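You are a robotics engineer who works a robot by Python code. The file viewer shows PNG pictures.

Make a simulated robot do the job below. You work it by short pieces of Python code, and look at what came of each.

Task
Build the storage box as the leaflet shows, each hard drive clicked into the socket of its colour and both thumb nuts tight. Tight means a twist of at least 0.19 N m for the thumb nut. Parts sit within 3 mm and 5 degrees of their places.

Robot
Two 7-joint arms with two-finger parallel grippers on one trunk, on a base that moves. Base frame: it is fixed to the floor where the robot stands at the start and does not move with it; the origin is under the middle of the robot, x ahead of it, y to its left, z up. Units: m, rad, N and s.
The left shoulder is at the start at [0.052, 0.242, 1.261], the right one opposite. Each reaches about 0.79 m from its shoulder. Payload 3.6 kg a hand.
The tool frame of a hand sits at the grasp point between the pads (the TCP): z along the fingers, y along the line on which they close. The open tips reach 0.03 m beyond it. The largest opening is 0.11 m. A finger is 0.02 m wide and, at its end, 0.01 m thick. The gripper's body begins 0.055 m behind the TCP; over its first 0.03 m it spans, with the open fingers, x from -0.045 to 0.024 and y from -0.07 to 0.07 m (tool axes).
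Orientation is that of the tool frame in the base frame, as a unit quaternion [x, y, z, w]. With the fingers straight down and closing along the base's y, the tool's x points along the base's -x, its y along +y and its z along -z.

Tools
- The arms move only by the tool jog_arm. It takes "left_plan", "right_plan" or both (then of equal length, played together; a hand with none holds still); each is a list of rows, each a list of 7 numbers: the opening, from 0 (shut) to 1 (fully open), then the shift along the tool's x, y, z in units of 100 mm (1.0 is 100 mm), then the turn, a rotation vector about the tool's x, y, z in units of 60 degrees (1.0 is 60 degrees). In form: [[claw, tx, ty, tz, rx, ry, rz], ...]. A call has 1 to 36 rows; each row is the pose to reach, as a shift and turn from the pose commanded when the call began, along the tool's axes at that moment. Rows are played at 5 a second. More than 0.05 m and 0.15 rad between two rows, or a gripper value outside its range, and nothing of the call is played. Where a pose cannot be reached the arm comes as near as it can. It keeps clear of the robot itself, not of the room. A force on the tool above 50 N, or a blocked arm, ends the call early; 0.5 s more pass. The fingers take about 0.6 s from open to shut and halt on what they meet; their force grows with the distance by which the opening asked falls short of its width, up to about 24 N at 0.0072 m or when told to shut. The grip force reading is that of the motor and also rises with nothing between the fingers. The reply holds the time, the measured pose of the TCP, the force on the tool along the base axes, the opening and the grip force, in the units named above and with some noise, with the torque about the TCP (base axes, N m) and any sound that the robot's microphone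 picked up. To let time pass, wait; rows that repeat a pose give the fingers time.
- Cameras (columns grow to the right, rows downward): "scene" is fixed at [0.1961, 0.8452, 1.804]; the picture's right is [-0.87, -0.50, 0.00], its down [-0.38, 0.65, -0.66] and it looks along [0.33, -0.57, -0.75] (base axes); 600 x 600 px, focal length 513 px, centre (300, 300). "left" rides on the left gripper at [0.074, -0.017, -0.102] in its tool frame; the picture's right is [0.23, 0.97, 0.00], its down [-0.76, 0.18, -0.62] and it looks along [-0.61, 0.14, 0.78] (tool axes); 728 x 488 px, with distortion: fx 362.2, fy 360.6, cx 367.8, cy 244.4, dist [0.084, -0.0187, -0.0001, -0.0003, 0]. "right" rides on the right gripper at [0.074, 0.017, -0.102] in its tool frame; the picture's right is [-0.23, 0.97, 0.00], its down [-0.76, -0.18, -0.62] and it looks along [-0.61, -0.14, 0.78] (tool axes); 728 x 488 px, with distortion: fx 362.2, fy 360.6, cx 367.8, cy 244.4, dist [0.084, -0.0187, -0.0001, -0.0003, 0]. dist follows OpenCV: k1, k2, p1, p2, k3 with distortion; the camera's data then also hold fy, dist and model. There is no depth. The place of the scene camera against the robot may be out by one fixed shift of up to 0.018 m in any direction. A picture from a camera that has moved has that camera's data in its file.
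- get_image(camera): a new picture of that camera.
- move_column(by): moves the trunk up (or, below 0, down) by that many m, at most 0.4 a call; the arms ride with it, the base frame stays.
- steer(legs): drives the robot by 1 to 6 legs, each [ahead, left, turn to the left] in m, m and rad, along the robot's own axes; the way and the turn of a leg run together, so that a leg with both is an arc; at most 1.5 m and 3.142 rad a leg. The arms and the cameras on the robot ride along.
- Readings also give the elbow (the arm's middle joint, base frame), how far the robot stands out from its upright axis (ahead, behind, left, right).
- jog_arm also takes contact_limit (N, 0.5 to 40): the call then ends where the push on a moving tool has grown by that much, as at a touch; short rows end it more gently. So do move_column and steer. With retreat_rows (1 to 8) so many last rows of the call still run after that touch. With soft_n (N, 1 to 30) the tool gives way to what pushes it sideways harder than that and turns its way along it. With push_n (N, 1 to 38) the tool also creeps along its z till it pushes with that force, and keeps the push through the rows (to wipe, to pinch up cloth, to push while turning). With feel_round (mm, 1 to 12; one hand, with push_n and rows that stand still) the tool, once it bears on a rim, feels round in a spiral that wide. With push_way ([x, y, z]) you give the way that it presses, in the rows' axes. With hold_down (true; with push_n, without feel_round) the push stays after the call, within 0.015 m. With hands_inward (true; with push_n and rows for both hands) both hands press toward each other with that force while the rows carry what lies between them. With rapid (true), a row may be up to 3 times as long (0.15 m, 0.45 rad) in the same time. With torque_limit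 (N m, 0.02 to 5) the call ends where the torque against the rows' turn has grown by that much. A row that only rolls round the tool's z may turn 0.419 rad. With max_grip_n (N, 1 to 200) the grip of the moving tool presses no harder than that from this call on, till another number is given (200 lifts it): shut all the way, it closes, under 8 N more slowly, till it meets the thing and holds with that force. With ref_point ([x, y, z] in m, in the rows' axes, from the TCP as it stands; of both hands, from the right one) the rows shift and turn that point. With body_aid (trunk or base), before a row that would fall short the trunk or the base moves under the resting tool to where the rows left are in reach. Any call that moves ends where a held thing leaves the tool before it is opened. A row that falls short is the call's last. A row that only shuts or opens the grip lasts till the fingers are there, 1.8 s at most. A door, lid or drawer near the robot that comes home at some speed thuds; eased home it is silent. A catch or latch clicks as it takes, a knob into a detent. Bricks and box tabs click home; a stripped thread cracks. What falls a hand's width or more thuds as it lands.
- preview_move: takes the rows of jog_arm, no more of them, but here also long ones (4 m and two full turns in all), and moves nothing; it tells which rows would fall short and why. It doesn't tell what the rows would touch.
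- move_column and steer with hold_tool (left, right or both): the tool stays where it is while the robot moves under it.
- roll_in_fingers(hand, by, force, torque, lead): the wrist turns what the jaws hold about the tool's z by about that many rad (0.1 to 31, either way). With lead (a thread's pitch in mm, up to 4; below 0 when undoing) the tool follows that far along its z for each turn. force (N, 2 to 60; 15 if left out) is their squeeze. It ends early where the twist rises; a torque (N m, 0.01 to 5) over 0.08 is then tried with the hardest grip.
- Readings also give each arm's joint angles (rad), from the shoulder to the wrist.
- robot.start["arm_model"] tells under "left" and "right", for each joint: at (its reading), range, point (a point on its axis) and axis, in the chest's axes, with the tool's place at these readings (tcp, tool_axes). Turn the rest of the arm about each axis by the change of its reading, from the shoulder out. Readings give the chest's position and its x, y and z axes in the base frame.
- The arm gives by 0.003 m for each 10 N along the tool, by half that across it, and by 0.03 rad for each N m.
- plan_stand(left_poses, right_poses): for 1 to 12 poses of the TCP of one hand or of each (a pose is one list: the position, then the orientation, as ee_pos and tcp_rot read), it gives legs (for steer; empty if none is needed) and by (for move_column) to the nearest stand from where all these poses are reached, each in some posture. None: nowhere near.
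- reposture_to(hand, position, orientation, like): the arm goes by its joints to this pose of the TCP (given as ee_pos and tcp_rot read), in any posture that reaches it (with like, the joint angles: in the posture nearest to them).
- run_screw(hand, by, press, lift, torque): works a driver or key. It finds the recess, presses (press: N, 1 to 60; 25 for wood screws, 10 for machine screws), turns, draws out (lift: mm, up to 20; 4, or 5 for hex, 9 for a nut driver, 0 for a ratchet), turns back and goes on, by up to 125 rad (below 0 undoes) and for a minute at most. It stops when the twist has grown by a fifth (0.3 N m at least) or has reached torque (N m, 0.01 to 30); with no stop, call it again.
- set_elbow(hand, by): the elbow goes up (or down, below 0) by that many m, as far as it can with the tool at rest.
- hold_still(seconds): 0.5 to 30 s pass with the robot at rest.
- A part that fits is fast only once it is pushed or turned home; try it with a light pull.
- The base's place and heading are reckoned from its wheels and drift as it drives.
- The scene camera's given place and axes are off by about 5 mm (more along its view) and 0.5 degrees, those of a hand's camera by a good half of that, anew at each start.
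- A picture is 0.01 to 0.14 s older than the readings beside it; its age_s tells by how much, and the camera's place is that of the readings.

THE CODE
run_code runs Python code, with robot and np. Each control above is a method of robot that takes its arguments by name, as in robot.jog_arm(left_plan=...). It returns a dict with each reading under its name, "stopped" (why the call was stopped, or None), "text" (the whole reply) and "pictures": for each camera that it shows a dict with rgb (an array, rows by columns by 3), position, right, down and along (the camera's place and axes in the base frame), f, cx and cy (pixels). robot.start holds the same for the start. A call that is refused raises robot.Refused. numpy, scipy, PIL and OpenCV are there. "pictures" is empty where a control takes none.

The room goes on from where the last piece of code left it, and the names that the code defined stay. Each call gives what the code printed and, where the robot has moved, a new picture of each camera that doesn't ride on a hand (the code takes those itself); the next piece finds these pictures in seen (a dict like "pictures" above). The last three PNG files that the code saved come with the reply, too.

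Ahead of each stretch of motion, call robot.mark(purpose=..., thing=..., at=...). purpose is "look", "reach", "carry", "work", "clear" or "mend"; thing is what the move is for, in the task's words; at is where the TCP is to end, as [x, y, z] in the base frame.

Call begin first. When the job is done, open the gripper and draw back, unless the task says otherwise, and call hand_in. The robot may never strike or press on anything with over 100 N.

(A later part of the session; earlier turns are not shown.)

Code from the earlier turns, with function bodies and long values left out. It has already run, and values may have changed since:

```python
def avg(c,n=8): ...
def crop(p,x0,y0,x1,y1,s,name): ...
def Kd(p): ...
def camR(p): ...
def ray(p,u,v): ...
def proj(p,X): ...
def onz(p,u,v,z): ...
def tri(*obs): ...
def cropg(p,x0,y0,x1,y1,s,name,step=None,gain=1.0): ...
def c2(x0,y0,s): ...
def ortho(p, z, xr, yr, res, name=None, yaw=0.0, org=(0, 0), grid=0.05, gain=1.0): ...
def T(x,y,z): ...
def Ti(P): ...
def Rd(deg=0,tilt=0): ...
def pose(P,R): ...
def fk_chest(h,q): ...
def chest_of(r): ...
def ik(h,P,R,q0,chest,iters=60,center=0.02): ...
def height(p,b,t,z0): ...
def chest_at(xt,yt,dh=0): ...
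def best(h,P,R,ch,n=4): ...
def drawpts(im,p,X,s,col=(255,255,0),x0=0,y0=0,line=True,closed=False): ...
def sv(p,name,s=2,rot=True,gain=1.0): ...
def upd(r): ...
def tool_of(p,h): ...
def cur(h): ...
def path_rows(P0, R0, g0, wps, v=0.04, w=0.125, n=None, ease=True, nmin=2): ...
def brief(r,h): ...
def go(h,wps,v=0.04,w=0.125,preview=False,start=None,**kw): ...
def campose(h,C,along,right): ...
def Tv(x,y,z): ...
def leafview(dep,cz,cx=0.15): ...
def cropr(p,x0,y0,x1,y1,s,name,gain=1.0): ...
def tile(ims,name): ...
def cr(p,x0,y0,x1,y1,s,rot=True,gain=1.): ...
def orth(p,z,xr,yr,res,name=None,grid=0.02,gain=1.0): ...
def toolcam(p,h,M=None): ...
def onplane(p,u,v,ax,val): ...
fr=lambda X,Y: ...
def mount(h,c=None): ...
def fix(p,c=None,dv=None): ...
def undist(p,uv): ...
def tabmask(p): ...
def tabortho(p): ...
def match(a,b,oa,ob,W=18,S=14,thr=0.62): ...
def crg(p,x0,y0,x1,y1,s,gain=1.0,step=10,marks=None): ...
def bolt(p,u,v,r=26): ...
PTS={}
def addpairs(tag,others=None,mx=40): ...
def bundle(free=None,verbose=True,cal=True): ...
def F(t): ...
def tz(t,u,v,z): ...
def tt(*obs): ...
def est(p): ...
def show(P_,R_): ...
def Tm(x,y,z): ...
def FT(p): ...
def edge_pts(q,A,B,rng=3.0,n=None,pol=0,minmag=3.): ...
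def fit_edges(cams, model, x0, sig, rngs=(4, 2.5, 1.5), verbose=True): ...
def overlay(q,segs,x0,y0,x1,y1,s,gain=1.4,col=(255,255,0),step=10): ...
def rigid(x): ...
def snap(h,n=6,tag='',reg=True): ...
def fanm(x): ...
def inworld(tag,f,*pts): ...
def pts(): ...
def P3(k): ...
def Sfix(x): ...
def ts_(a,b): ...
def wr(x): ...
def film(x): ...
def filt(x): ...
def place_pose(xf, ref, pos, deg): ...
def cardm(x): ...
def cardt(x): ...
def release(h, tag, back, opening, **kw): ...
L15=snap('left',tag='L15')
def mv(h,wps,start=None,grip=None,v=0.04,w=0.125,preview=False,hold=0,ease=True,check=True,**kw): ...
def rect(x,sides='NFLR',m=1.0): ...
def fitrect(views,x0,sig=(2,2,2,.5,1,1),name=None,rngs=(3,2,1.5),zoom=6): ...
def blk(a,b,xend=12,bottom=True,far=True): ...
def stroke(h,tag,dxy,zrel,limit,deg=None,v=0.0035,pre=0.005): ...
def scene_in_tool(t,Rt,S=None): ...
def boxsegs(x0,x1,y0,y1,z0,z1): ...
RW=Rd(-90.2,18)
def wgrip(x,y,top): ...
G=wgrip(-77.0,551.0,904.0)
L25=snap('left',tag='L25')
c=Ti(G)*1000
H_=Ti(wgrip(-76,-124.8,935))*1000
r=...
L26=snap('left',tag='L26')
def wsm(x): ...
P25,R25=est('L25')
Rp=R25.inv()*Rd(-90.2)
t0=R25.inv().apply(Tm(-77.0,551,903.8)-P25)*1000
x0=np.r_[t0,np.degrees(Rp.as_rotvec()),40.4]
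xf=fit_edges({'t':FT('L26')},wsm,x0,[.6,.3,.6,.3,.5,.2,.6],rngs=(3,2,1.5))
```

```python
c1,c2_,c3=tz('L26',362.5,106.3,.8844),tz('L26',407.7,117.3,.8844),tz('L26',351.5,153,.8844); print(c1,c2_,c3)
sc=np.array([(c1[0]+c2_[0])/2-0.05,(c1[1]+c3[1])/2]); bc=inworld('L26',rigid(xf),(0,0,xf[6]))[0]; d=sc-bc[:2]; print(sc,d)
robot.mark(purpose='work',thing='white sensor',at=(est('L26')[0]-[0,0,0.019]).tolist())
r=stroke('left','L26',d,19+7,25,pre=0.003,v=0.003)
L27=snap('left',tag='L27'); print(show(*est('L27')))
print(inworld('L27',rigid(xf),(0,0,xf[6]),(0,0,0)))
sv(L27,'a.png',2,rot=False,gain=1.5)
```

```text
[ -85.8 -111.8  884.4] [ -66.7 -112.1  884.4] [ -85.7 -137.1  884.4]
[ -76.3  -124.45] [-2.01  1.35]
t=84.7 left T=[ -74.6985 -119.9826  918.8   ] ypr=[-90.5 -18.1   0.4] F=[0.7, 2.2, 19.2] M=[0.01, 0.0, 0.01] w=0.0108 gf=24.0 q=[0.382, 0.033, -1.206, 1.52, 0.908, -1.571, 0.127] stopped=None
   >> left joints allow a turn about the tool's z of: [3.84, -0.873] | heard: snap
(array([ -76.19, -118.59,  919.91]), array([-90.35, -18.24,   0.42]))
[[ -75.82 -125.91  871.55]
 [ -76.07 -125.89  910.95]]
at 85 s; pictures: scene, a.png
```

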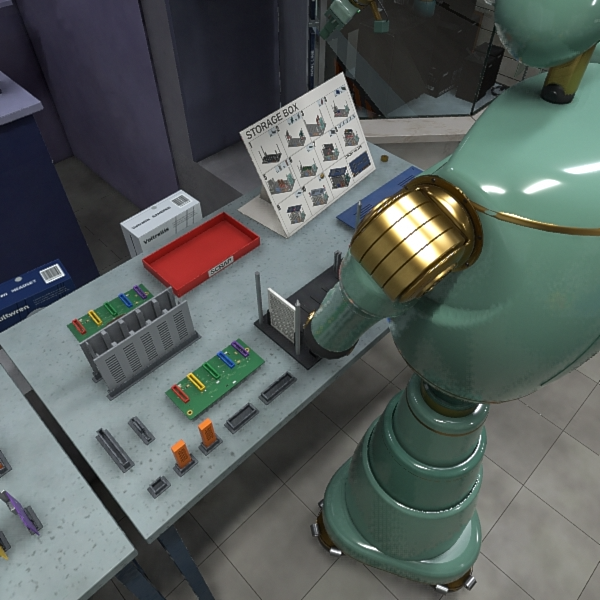

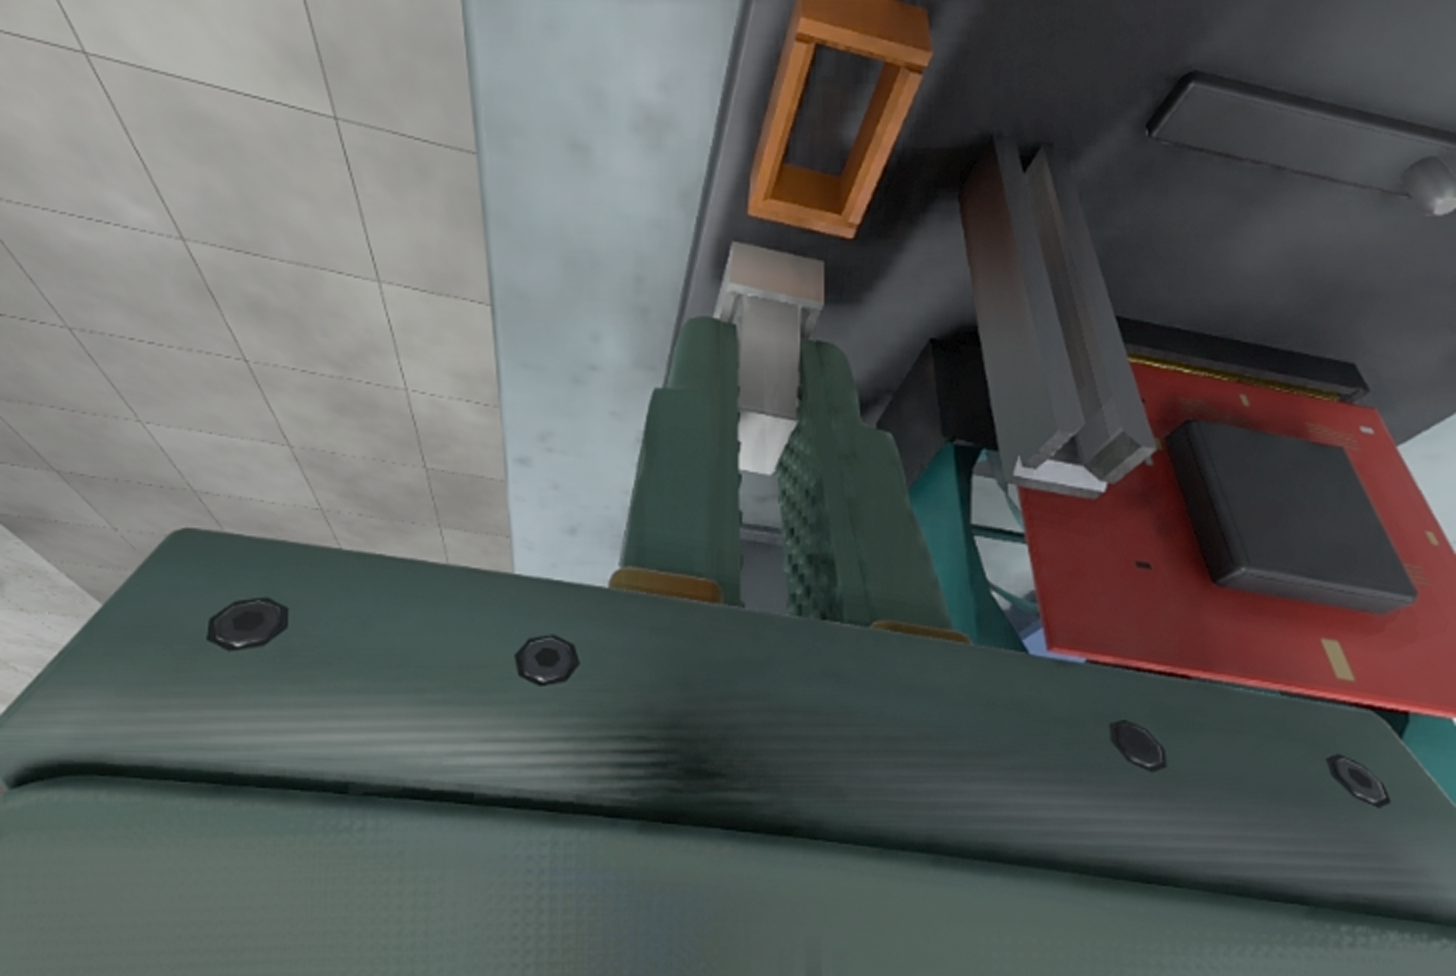

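```python
robot.mark(purpose='clear',thing='white sensor',at=Tm(-76,-115,960).tolist())
st=release('left','L27',0.0065,0.2)
robot.mark(purpose='reach',thing='orange sensor',at=Tm(-77,431,948).tolist())
r=mv('left',[(Tm(-76,-114,955),RW,0.2),(Tm(-82,-60,1005),Rd(-90.2,14),0.22),(Tm(-92,100,1028),Rd(-90.2,6),0.24),(Tm(-92,240,1028),Rd(-90.2,2),0.25),(Tm(-80,400,1020),Rd(-90.2),0.25),(Tm(-77,431,995),Rd(-90.2),0.25)],start=st,v=0.044)
L28=snap('left',tag='L28'); sv(L28,'a.png',2,rot=False,gain=1.2)
print(addpairs('L28')); bundle(free=['L28'],cal=False); print(show(*est('L28')))
XO1=fitrect({'L28':'NFLR','L0':'NFLR'},[-77,431,945.4,-0.2,6,12],name='b.png',zoom=8)
XO2=fitrect({'L24':'FLR','L0':'NFLR'},[-77,491,945.4,-0.2,6,12],name='c.png',zoom=8)
```

```text
t=85.5 left T=[ -75.7246 -117.2537  918.1   ] ypr=[-90.  -17.4   0.4] F=[0.0, 0.5, 0.1] M=[0.0, -0.04, -0.03] w=0.0219 gf=0.1 q=[0.38, 0.031, -1.206, 1.52, 0.904, -1.585, 0.143] stopped=None
   >> left joints allow a turn about the tool's z of: [4.014, -0.873]
t=89.0 left T=[ -79.2118  430.8004 1000.5   ] ypr=[-90.1   0.3  -0. ] F=[0.2, -0.6, 0.0] M=[0.03, 0.02, 0.02] w=0.0269 gf=0.1 q=[-0.168, 1.59, -0.614, 2.058, 1.405, -1.023, -0.599] stopped=None
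   >> left joints allow a turn about the tool's z of: [2.269, -3.491]
{'L1': 33, 'L1b': 38, 'R1': 8, 'L0': 9, 'L6': 27, 'L7': 22, 'L8': 11, 'L9': 8, 'L10': 32, 'L11': 26, 'L15': 7, 'L16': 11, 'L24': 22, 'L25': 16}
  L28 [-0.75  0.06  0.02 -0.04  0.1  -0.04] sd [0.15 0.14 0.22 0.04 0.05 0.03]
{('L24', 'L28'): 1.13, ('L25', 'L28'): 1.35, 'dv': 0.75}
(array([ -78.81,  430.96, 1000.59]), array([-90.11,   0.23,  -0.22]))
fit [-76.67 431.18 945.42  -0.3    5.77  11.73] sd [0.07 0.09 0.18 0.36 0.06 0.06] 
  res [(12, -0.01), (14, -0.03), (7, 0.01), (6, -0.07), (4, 0.05), (4, 0.09), (3, -0.05), (3, 0.16)]
fit [-76.81 490.79 945.82  -0.26   5.81  11.8 ] sd [0.16 0.17 0.1  0.43 0.15 0.14] 
  res [(6, 0.02), (6, 0.12), (3, -0.35), (4, 0.01), (4, -0.39), (3, -0.15), (3, 0.09)]
at 89 s; pictures: scene, a.png, b.png, c.png
```

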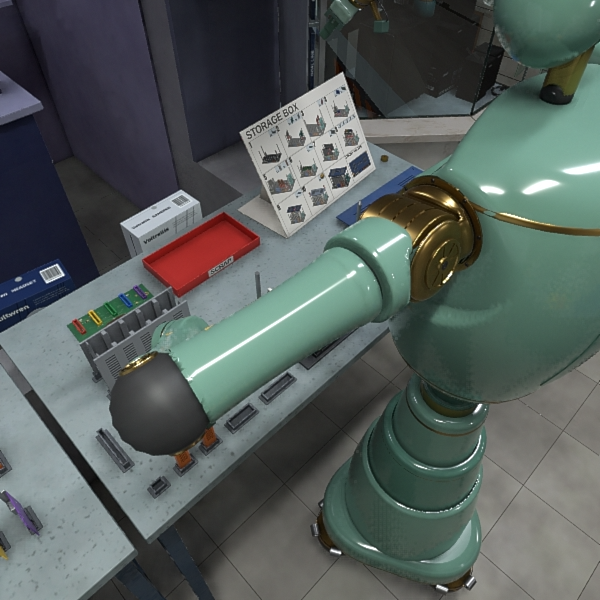

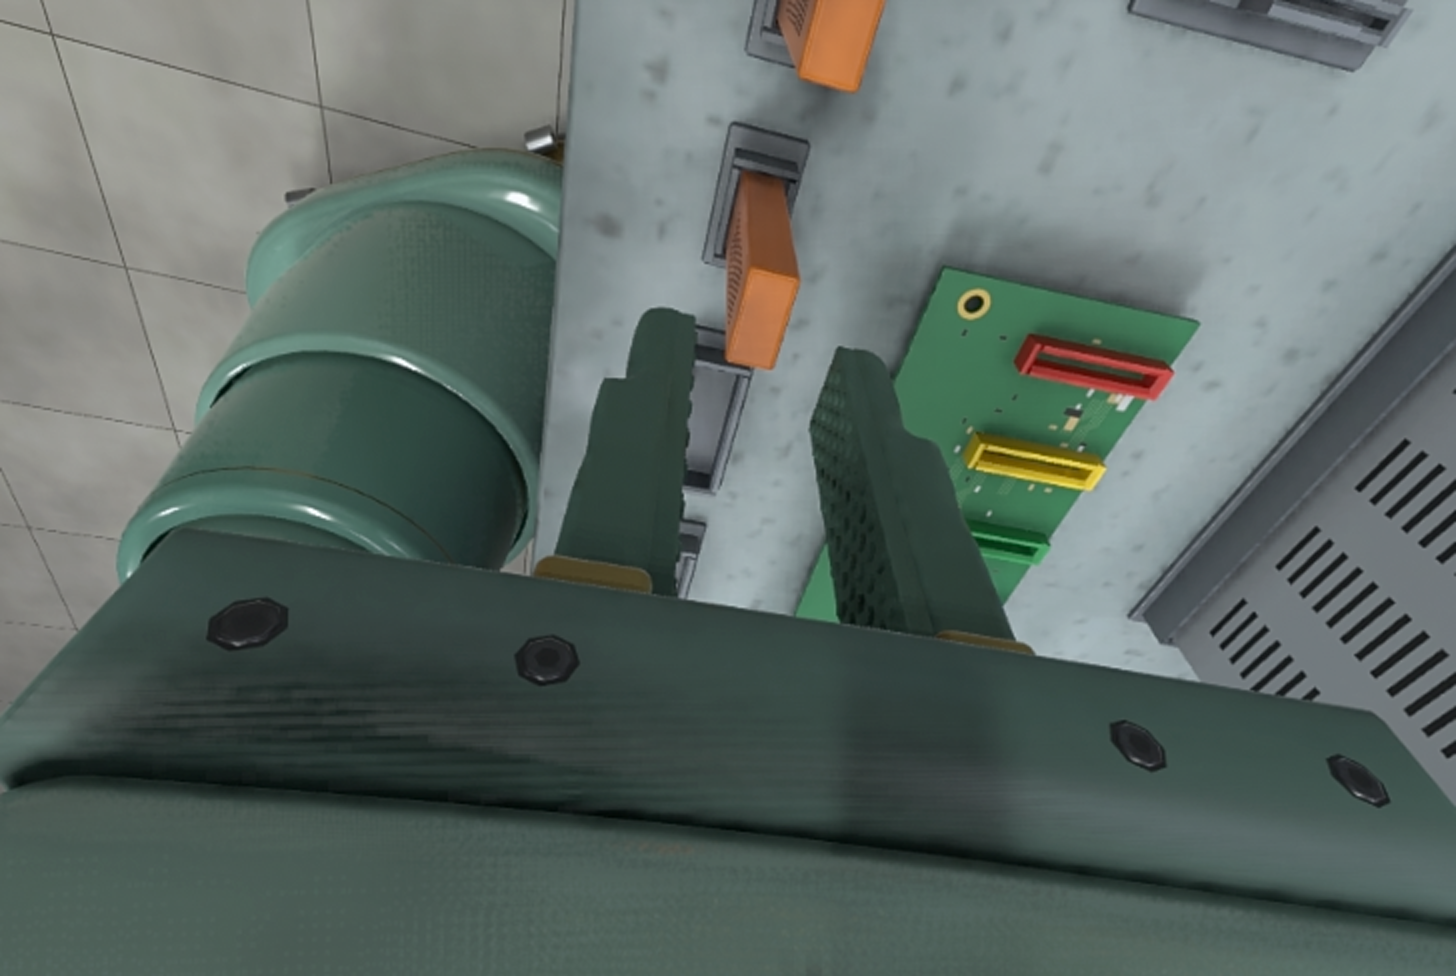

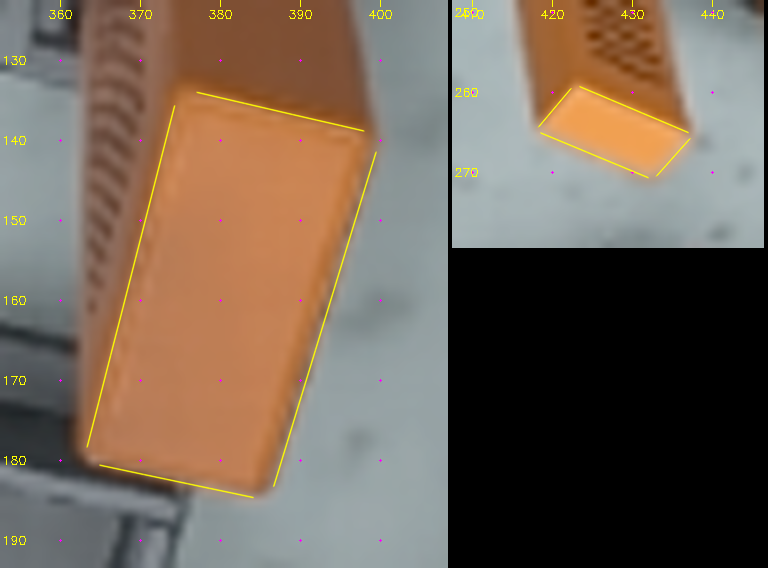

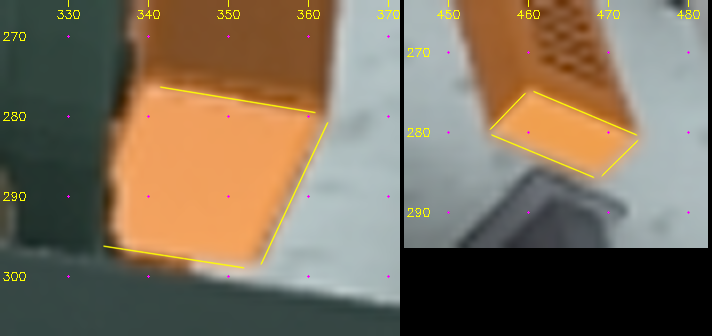

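```python
def orange(src,tag0,ysock,tag):
    r=mv('left',[(Tm(src[0],src[1],978),Rd(-90.2),0.24),(Tm(src[0],src[1],948),Rd(-90.2),0.22)],start=est(tag0),grip=0.0,v=0.025)
    assert 0.009<r['left_width']<0.014
    p=snap('left',tag=tag+'g'); addpairs(tag+'g'); bundle(free=[tag+'g'],cal=False,verbose=False); print(show(*est(p)))
    Pc,Rc_=est(p); c=Ti(Pc)*1000
    robot.mark(purpose='carry',thing='orange sensor',at=Tm(-75.9,ysock,956).tolist())
    r=mv('left',[(Tm(c[0],c[1],c[2]+10),Rc_,0),(Tm(c[0],c[1],c[2]+40),Rc_,0),(Tm(-84,c[1]-70,1025),Rd(-90.2),0),(Tm(-92,230,1032),Rd(-90.2),0),(Tm(-92,100,1032),Rd(-90.2),0),(Tm(-79,ysock+22,1022),Rd(-90.2),0),(Tm(-75.9,ysock,984),Rd(-90.2),0)],start=(Pc,Rc_),v=0.044)
    p=snap('left',tag=tag); print(addpairs(tag)); bundle(free=[tag],cal=False); print(show(*est(p)))
    sv(p,'a.png',2,rot=False,gain=1.2)
    tile([crg(p,335,60,435,260,6,1.2)],'b.png')
orange(XO1,'L28',-81.8,'L29')
```

```text
t=90.7 left T=[-76.2037 430.7625 948.3   ] ypr=[-90.1   0.7  -0. ] F=[0.5, -0.1, 1.4] M=[0.02, -0.02, 0.01] w=0.0117 gf=24.3 q=[-0.15, 1.389, -0.627, 1.916, 1.316, -1.086, -0.648] stopped=None
   >> left joints allow a turn about the tool's z of: [2.269, -3.665]
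(array([-76.81, 430.78, 948.99]), array([-90.1 ,   0.58,  -0.09]))
t=94.4 left T=[-75.4947 -82.6631 983.8   ] ypr=[-90.1  -0.2   0.3] F=[-0.3, -0.3, -0.5] M=[-0.01, 0.01, -0.01] w=0.0117 gf=23.9 q=[0.548, 0.005, -1.288, 1.667, 1.314, -2.238, 0.648] stopped=None
   >> left joints allow a turn about the tool's z of: [3.665, -1.396]
{'R1': 31, 'L8': 6, 'L18': 3}
  L29 [-0.46  0.   -0.61  0.03  0.07 -0.01] sd [0.37 0.32 0.45 0.06 0.07 0.06]
{'dv': 0.58}
(array([-75.73, -83.26, 984.76]), array([-90.2 ,  -0.28,   0.22]))
at 94 s; pictures: scene, a.png, b.png
```

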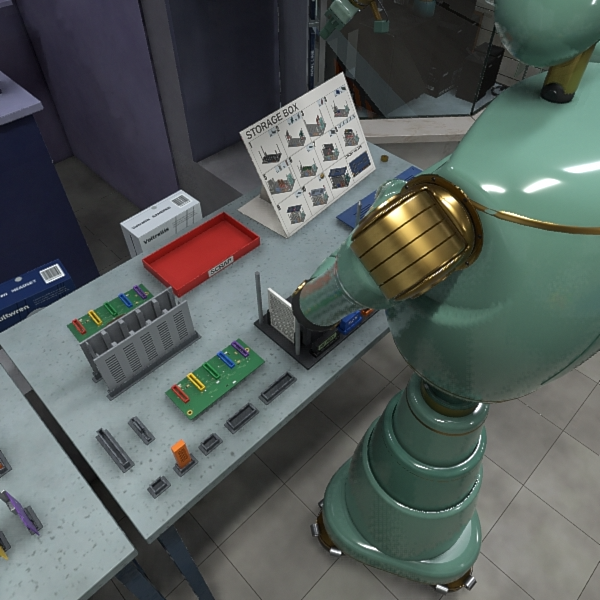

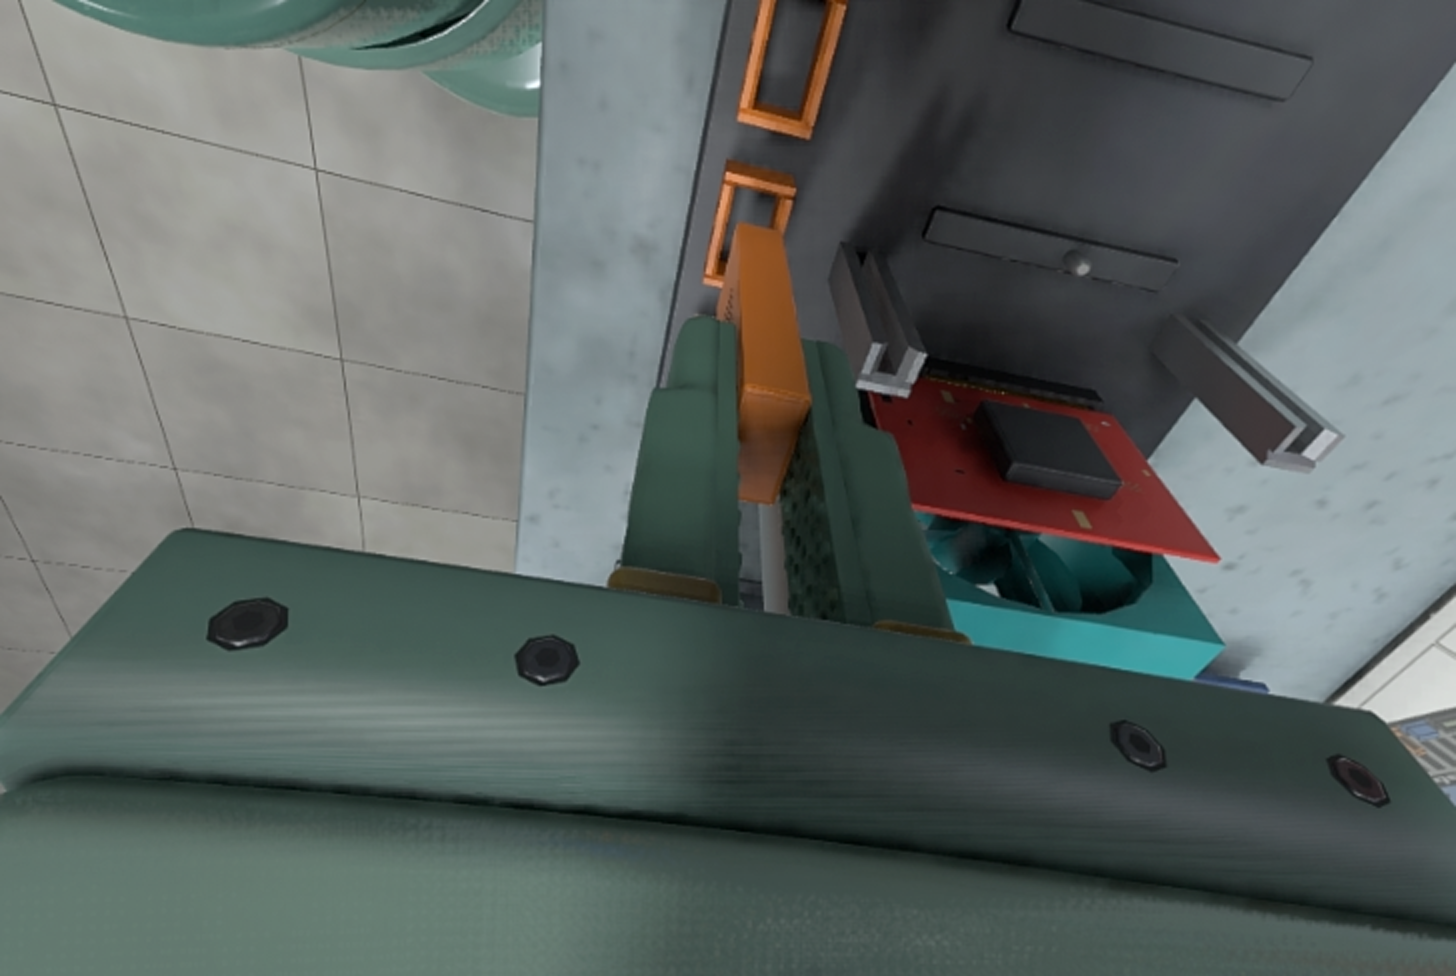

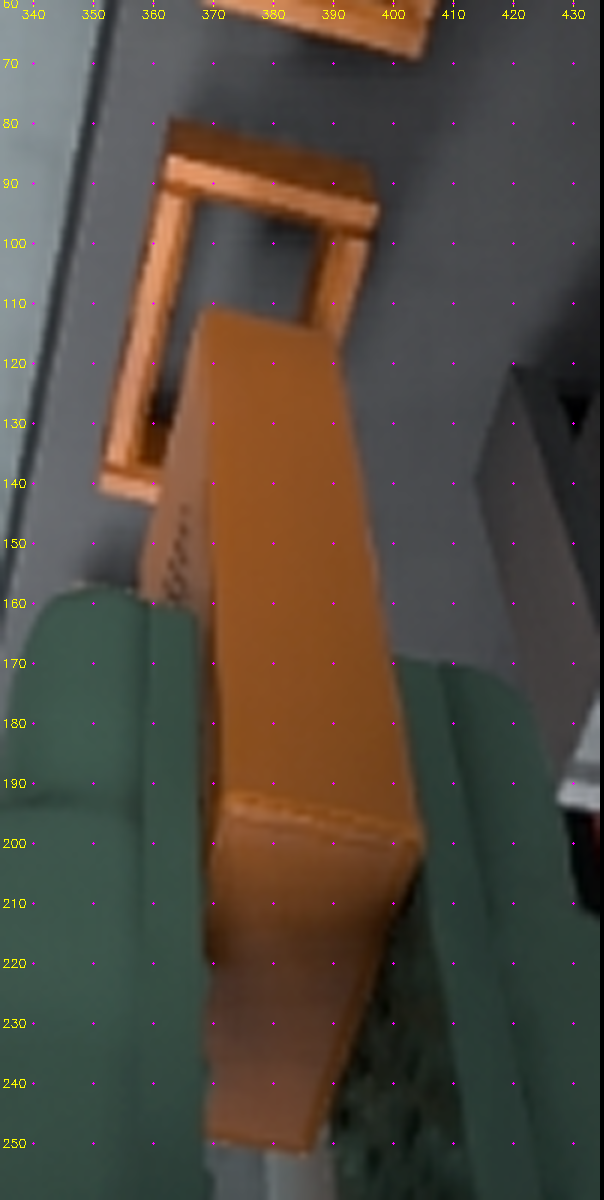

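```python
def osm(x):
    f=rigid(x); a,b,H=12,6,x[6]
    return {'t':[(f(a,-b+1,.3),f(a,b-1,.3)),(f(a,b,4),f(a,b,H-2)),(f(a,-b+1,H),f(a,b-1,H)),(f(a-1,-b,H),f(-a+1,-b,H)),(f(-a,-1,.3),f(-a,b-1,.3)),(f(a-1,b,.3),f(-a+1,b,.3))]}
def ofit(tag):
    Pg,Rg=est(tag+'g'); src=XO1 if tag=='L29' else XO2
    x0=np.r_[Rg.inv().apply(Tm(*src[:3])-Pg)*1000,np.degrees((Rg.inv()*Rd(-90.2)).as_rotvec()),82]; x0[1]=0; x0[3]=0; x0[5]=0; print(x0)
    xf=fit_edges({'t':FT(tag)},osm,x0,[.6,.3,.5,.3,.5,.1,.5],rngs=(3,2,1.5))
    tile([overlay(FT(tag),osm(xf)['t'],340,70,420,260,6,1.3)],'a.png')
    print(inworld(tag,rigid(xf),(12,-6,xf[6]),(12,6,xf[6]),(0,0,xf[6]),(0,0,0))); return xf
xf=ofit('L29')
print(tz('L29',362.3,85,.8844),tz('L29',397.8,93.5,.8844),tz('L29',351,141.5,.8844),'pin',tz('L29',541,134.5,.8854))
```

```text
[ 0.3596  0.      3.5764  0.     -0.5814  0.     82.    ]
fit [-0.6   0.02  4.08  0.09 -0.41 -0.02 81.94] sd [0.2  0.1  0.3  0.09 0.14 0.1  0.47] 
  res [(9, -0.17), (25, 0.27), (6, 0.0), (13, 0.09), (5, 0.31), (16, 0.07)]
[[-81.48 -72.85 898.59]
 [-69.48 -72.89 898.62]
 [-75.52 -84.87 898.75]
 [-75.7  -83.88 980.69]]
[-85.9 -65.9 884.4] [-66.8 -65.8 884.4] [-85.7 -96.8 884.4] pin [ 17.4 -69.8 885.4]
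at 94 s; pictures: a.png
```

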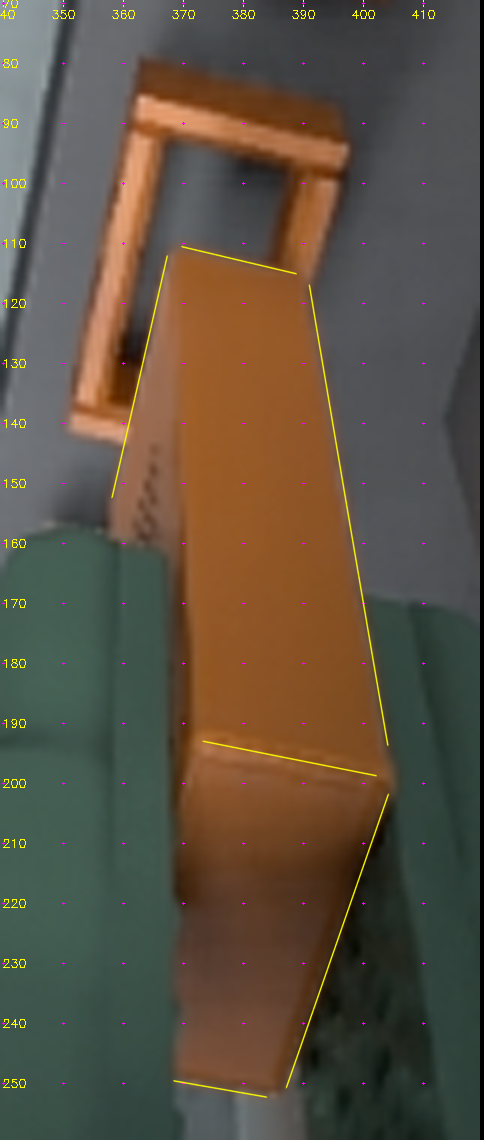

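```python
A=place_pose(xf,(0,0,xf[6]),(-76.3,-81.5,890),-90.2); B_=place_pose(xf,(0,0,xf[6]),(-76.3,-81.5,871.8-7),-90.2)
robot.mark(purpose='work',thing='orange sensor',at=(B_[0]+[0,0,0.007]).tolist())
r=mv('left',[(*A,0),(*B_,0)],start=est('L29'),v=0.0038,contact_limit=25)
L30=snap('left',tag='L30'); addpairs('L30'); bundle(free=['L30'],cal=False,verbose=False); print(show(*est('L30')))
print(inworld('L30',rigid(xf),(0,0,xf[6]),(0,0,0)))
sv(L30,'a.png',2,rot=False,gain=1.5)
```

```text
t=96.8 left T=[-75.5487 -80.0927 956.3   ] ypr=[-90.2   0.2   0.1] F=[-0.9, 1.4, 18.2] M=[0.13, -0.01, -0.02] w=0.0117 gf=24.1 q=[0.529, 0.007, -1.311, 1.588, 1.215, -2.112, 0.546] stopped=None
   >> left joints allow a turn about the tool's z of: [3.665, -1.396] | heard: snap
(array([-76.51, -80.87, 956.46]), array([-90.21,   0.03,   0.09]))
[[-76.49 -82.01 870.44]
 [-76.48 -81.47 952.38]]
at 97 s; pictures: scene, a.png
```

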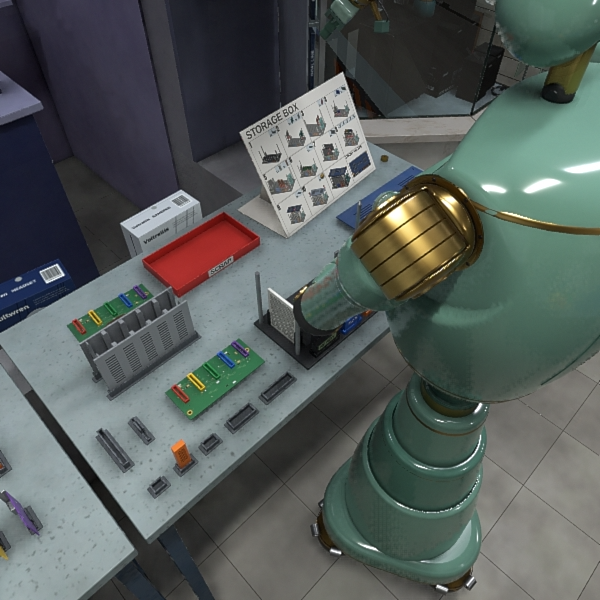

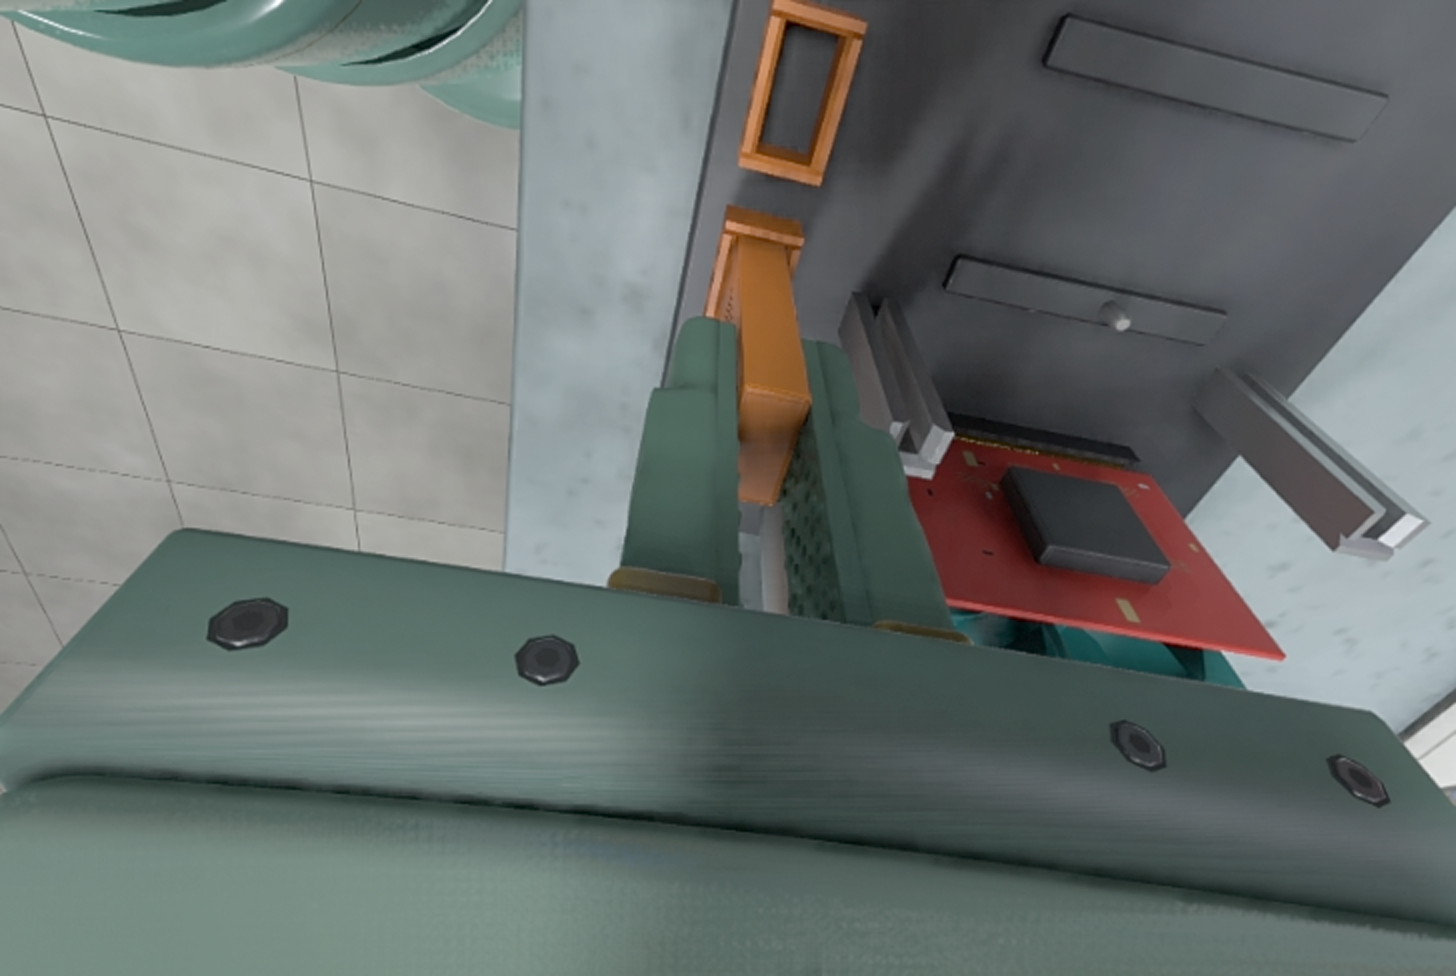

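```python
robot.mark(purpose='clear',thing='orange sensor',at=Tm(-76,-81,1000).tolist())
st=release('left','L30',0.0062,0.2)
robot.mark(purpose='reach',thing='orange sensor',at=Tm(-76.8,490.8,948).tolist())
r=mv('left',[(Tm(-76.4,-80,992),Rd(-90.2),0.2),(Tm(-86,-20,1024),Rd(-90.2),0.22),(Tm(-92,110,1030),Rd(-90.2),0.24),(Tm(-92,240,1030),Rd(-90.2),0.25),(Tm(-80,450,1022),Rd(-90.2),0.25),(Tm(-76.8,490.8,995),Rd(-90.2),0.25)],start=st,v=0.044)
L31=snap('left',tag='L31'); sv(L31,'a.png',2,rot=False,gain=1.2)
print(addpairs('L31')); bundle(free=['L31'],cal=False); print(show(*est('L31')))
XO2=fitrect({'L31':'NFLR','L24':'FLR','L0':'NFLR'},XO2,name='c.png',zoom=8)
```

```text
t=97.5 left T=[-75.303  -78.2707 956.1   ] ypr=[-90.2   0.5  -0.1] F=[0.7, 0.1, -0.2] M=[0.03, 0.04, 0.02] w=0.0219 gf=0.0 q=[0.527, 0.01, -1.309, 1.593, 1.227, -2.126, 0.555] stopped=None
   >> left joints allow a turn about the tool's z of: [3.665, -1.396]
t=101.2 left T=[-76.0085 493.4645 998.7   ] ypr=[-90.3   0.5  -0.3] F=[0.4, 0.5, 1.3] M=[-0.03, -0.04, 0.01] w=0.0271 gf=0.1 q=[-0.005, 1.656, -0.822, 1.892, 1.56, -0.873, -0.901] stopped=None
   >> left joints allow a turn about the tool's z of: [2.094, -3.84]
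{'L1': 35, 'L1b': 36, 'L0': 4, 'L6': 29, 'L7': 23, 'L8': 14, 'L9': 8, 'L10': 27, 'L11': 26, 'L15': 3, 'L16': 6, 'L24': 35, 'L25': 23, 'L28': 36, 'L29g': 24}
  L31 [ 1.21 -0.16 -0.38 -0.04  0.09 -0.04] sd [0.13 0.12 0.24 0.04 0.05 0.02]
{('L25', 'L31'): 1.32, 'dv': 0.91}
(array([ -76.69,  492.44, 1000.4 ]), array([-90.24,   0.29,  -0.36]))
fit [-76.58 491.1  945.85  -0.4    5.72  11.74] sd [0.06 0.08 0.1  0.36 0.06 0.06] 
  res [(12, -0.04), (14, -0.2), (7, 0.08), (6, 0.14), (6, 0.27), (6, -0.04), (3, -0.59), (4, 0.19), (4, -0.35), (3, -0.3), (3, -0.15)]
at 101 s; pictures: scene, a.png, c.png
```

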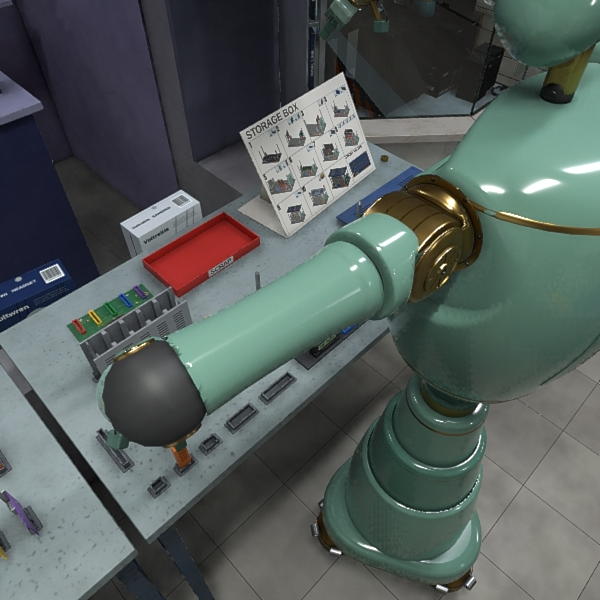

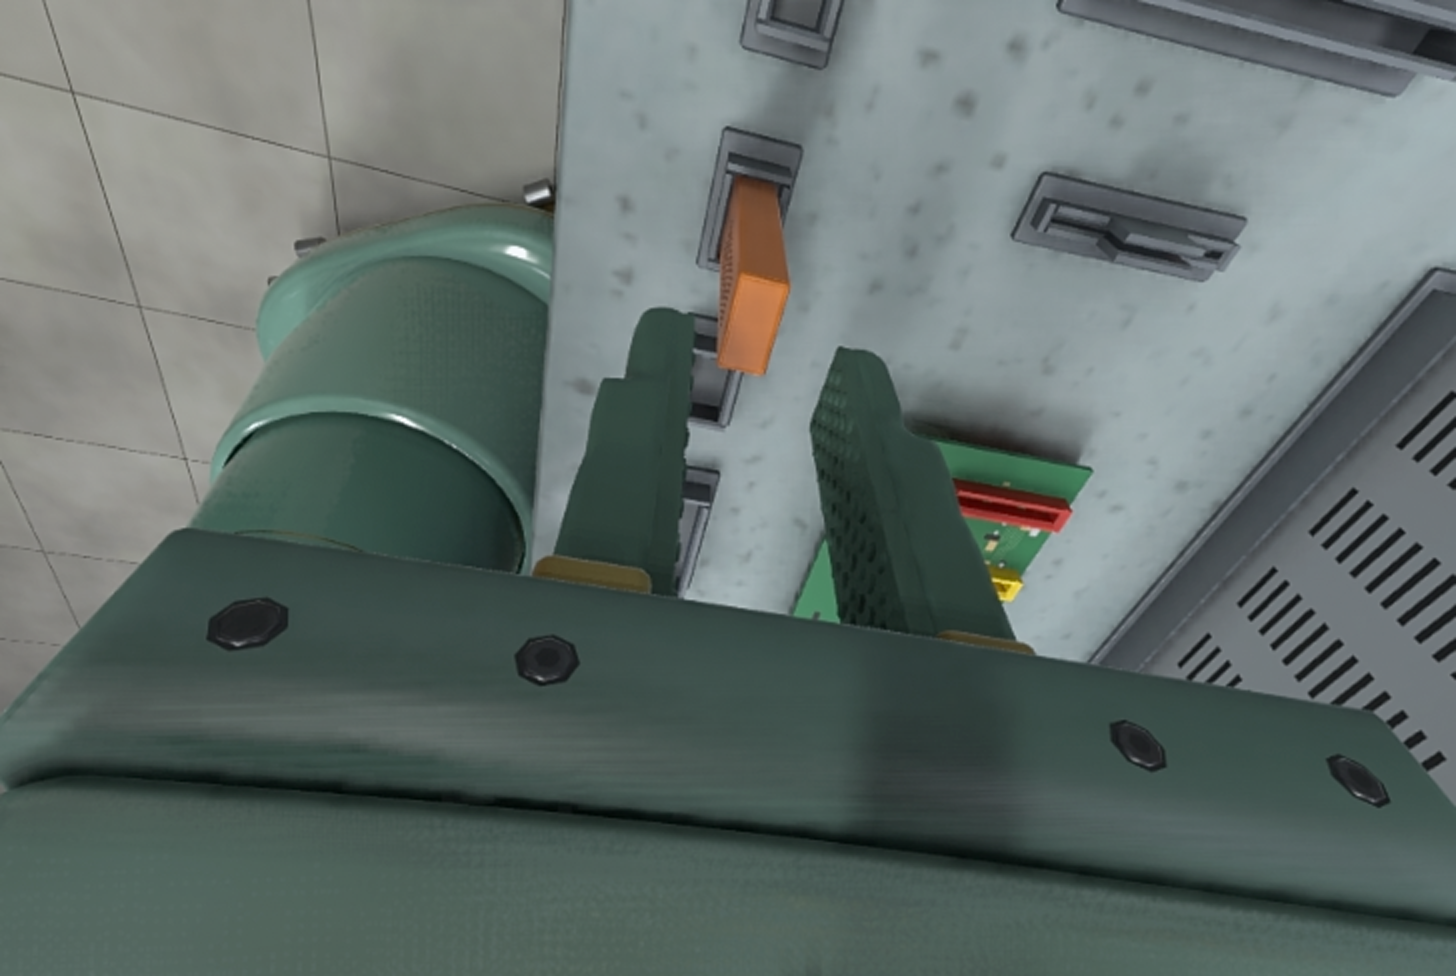

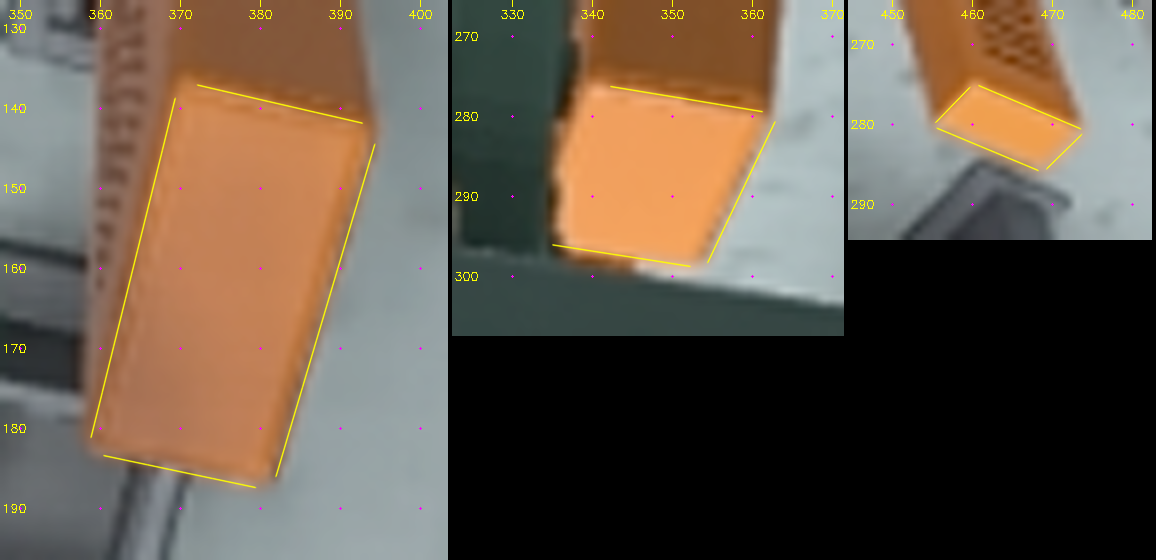

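```python
orange(XO2,'L31',-37.5,'L32')
xf=ofit('L32')
```

```text
t=103.1 left T=[-75.8926 491.8407 947.3   ] ypr=[-90.3   0.4   0. ] F=[0.6, 0.1, 0.0] M=[-0.01, -0.02, 0.0] w=0.0113 gf=24.2 q=[-0.012, 1.485, -0.827, 1.758, 1.459, -0.883, -0.916] stopped=None
   >> left joints allow a turn about the tool's z of: [2.094, -3.84]
(array([-76.46, 490.93, 947.79]), array([-90.32,   0.31,  -0.03]))
t=106.8 left T=[-74.7626 -36.9821 986.1   ] ypr=[-90.2  -0.2   0.3] F=[0.6, -0.3, -0.3] M=[-0.05, 0.0, -0.01] w=0.0113 gf=24.0 q=[0.511, 0.14, -1.25, 1.817, 1.349, -2.283, 0.649] stopped=None
   >> left joints allow a turn about the tool's z of: [3.665, -2.094]
{'R1': 40, 'L0': 15, 'L8': 28, 'L9': 11, 'L18': 15, 'L19': 10, 'L20': 6, 'L29': 24, 'L30': 6}
  L32 [ 0.46 -0.45  0.5   0.05  0.   -0.07] sd [0.27 0.18 0.38 0.05 0.06 0.04]
{'dv': 0.66}
(array([-75.06, -37.18, 986.72]), array([-90.32,  -0.21,   0.26]))
[ 0.1567  0.      1.9365  0.     -0.3149  0.     82.    ]
fit [-0.37 -0.02  2.52  0.07 -0.26 -0.03 81.95] sd [0.21 0.1  0.31 0.09 0.14 0.1  0.47] 
  res [(6, -0.36), (25, 0.16), (6, 0.04), (13, 0.05), (5, 0.42), (17, 0.13)]
[[-80.74 -26.21 902.14]
 [-68.74 -26.27 902.18]
 [-74.8  -38.24 902.26]
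 [-75.07 -37.56 984.2 ]]
at 107 s; pictures: scene, b.png, a.png
```

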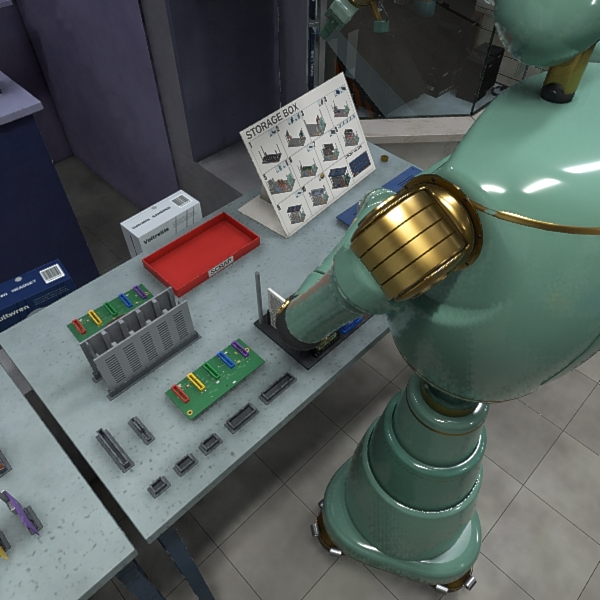

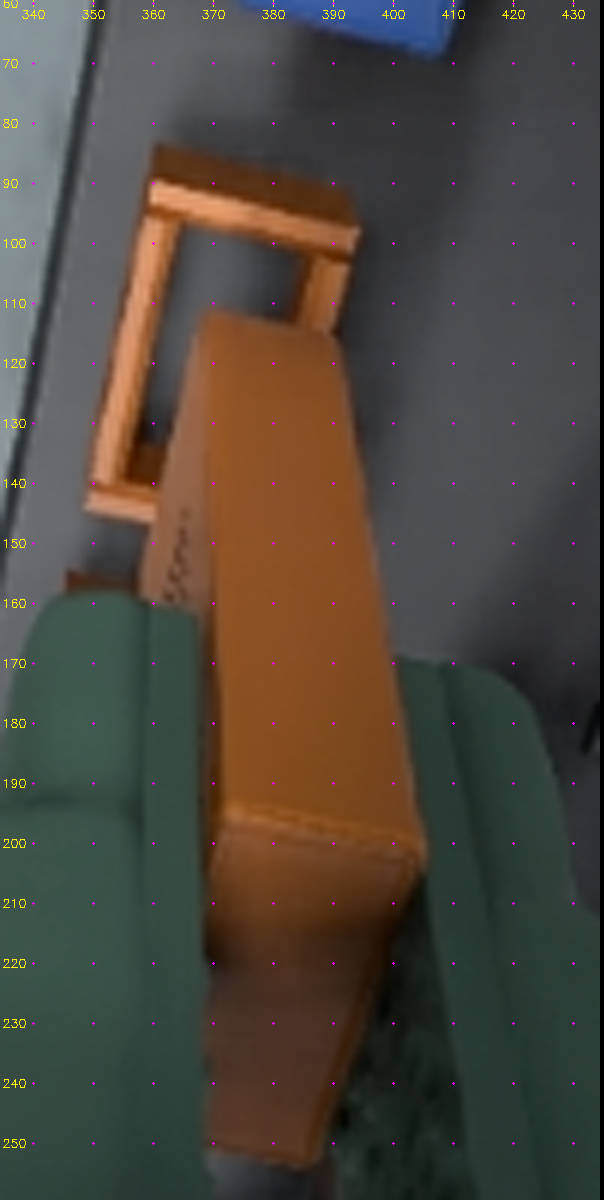

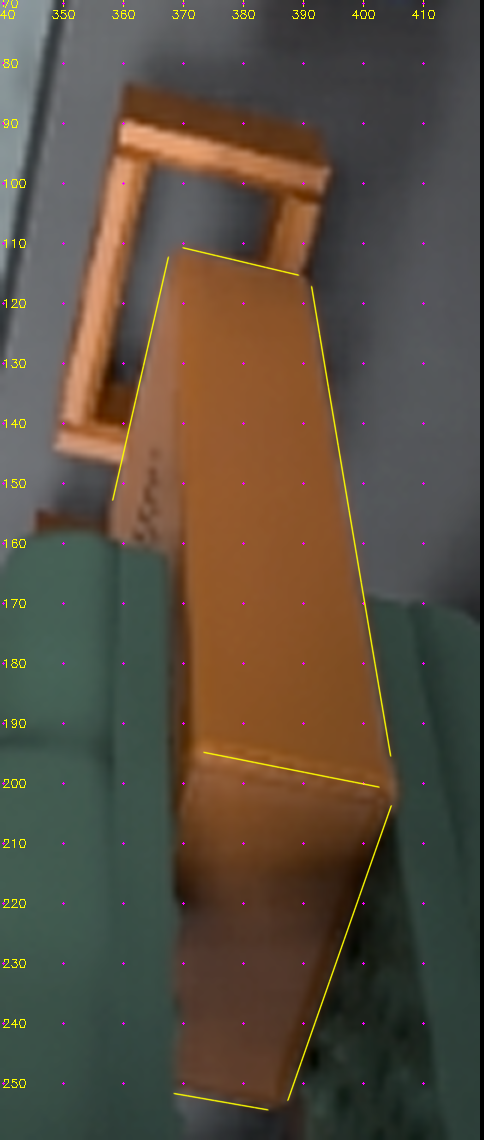

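```python
c1,c2_,c3=tz('L32',359.6,89.2,.8844),tz('L32',394.8,97.6,.8844),tz('L32',348.4,144.6,.8844); print(c1,c2_,c3)
sc=((c1[0]+c2_[0])/2,(c1[1]+c3[1])/2-0.15); print(sc); assert abs(sc[0]+76.1)<1 and abs(sc[1]+38.7)<1
A=place_pose(xf,(0,0,xf[6]),(*sc,890),-90.2); B_=place_pose(xf,(0,0,xf[6]),(*sc,871.8-7),-90.2)
robot.mark(purpose='work',thing='orange sensor',at=(B_[0]+[0,0,0.007]).tolist())
r=mv('left',[(*A,0),(*B_,0)],start=est('L32'),v=0.0042,contact_limit=25)
L33=snap('left',tag='L33'); addpairs('L33'); bundle(free=['L33'],cal=False,verbose=False); print(show(*est('L33')))
print(inworld('L33',rigid(xf),(0,0,xf[6]),(0,0,0)))
sv(L33,'a.png',2,rot=False,gain=1.5)
```

```text
[-85.9 -22.5 884.4] [-66.7 -22.5 884.4] [-85.9 -53.6 884.4]
(np.float64(-76.30000000000001), np.float64(-38.199999999999996))
t=109.1 left T=[-76.3879 -39.0626 953.8   ] ypr=[-90.    0.4   0.3] F=[-0.9, 1.9, 21.2] M=[0.18, 0.04, -0.07] w=0.0113 gf=24.3 q=[0.485, 0.129, -1.272, 1.721, 1.223, -2.149, 0.541] stopped=None
   >> left joints allow a turn about the tool's z of: [3.665, -1.92] | heard: snap
(array([-77.04, -38.89, 955.69]), array([-90.14,   0.41,   0.16]))
[[-76.94 -39.02 871.22]
 [-77.06 -39.24 953.16]]
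at 109 s; pictures: scene, a.png
```

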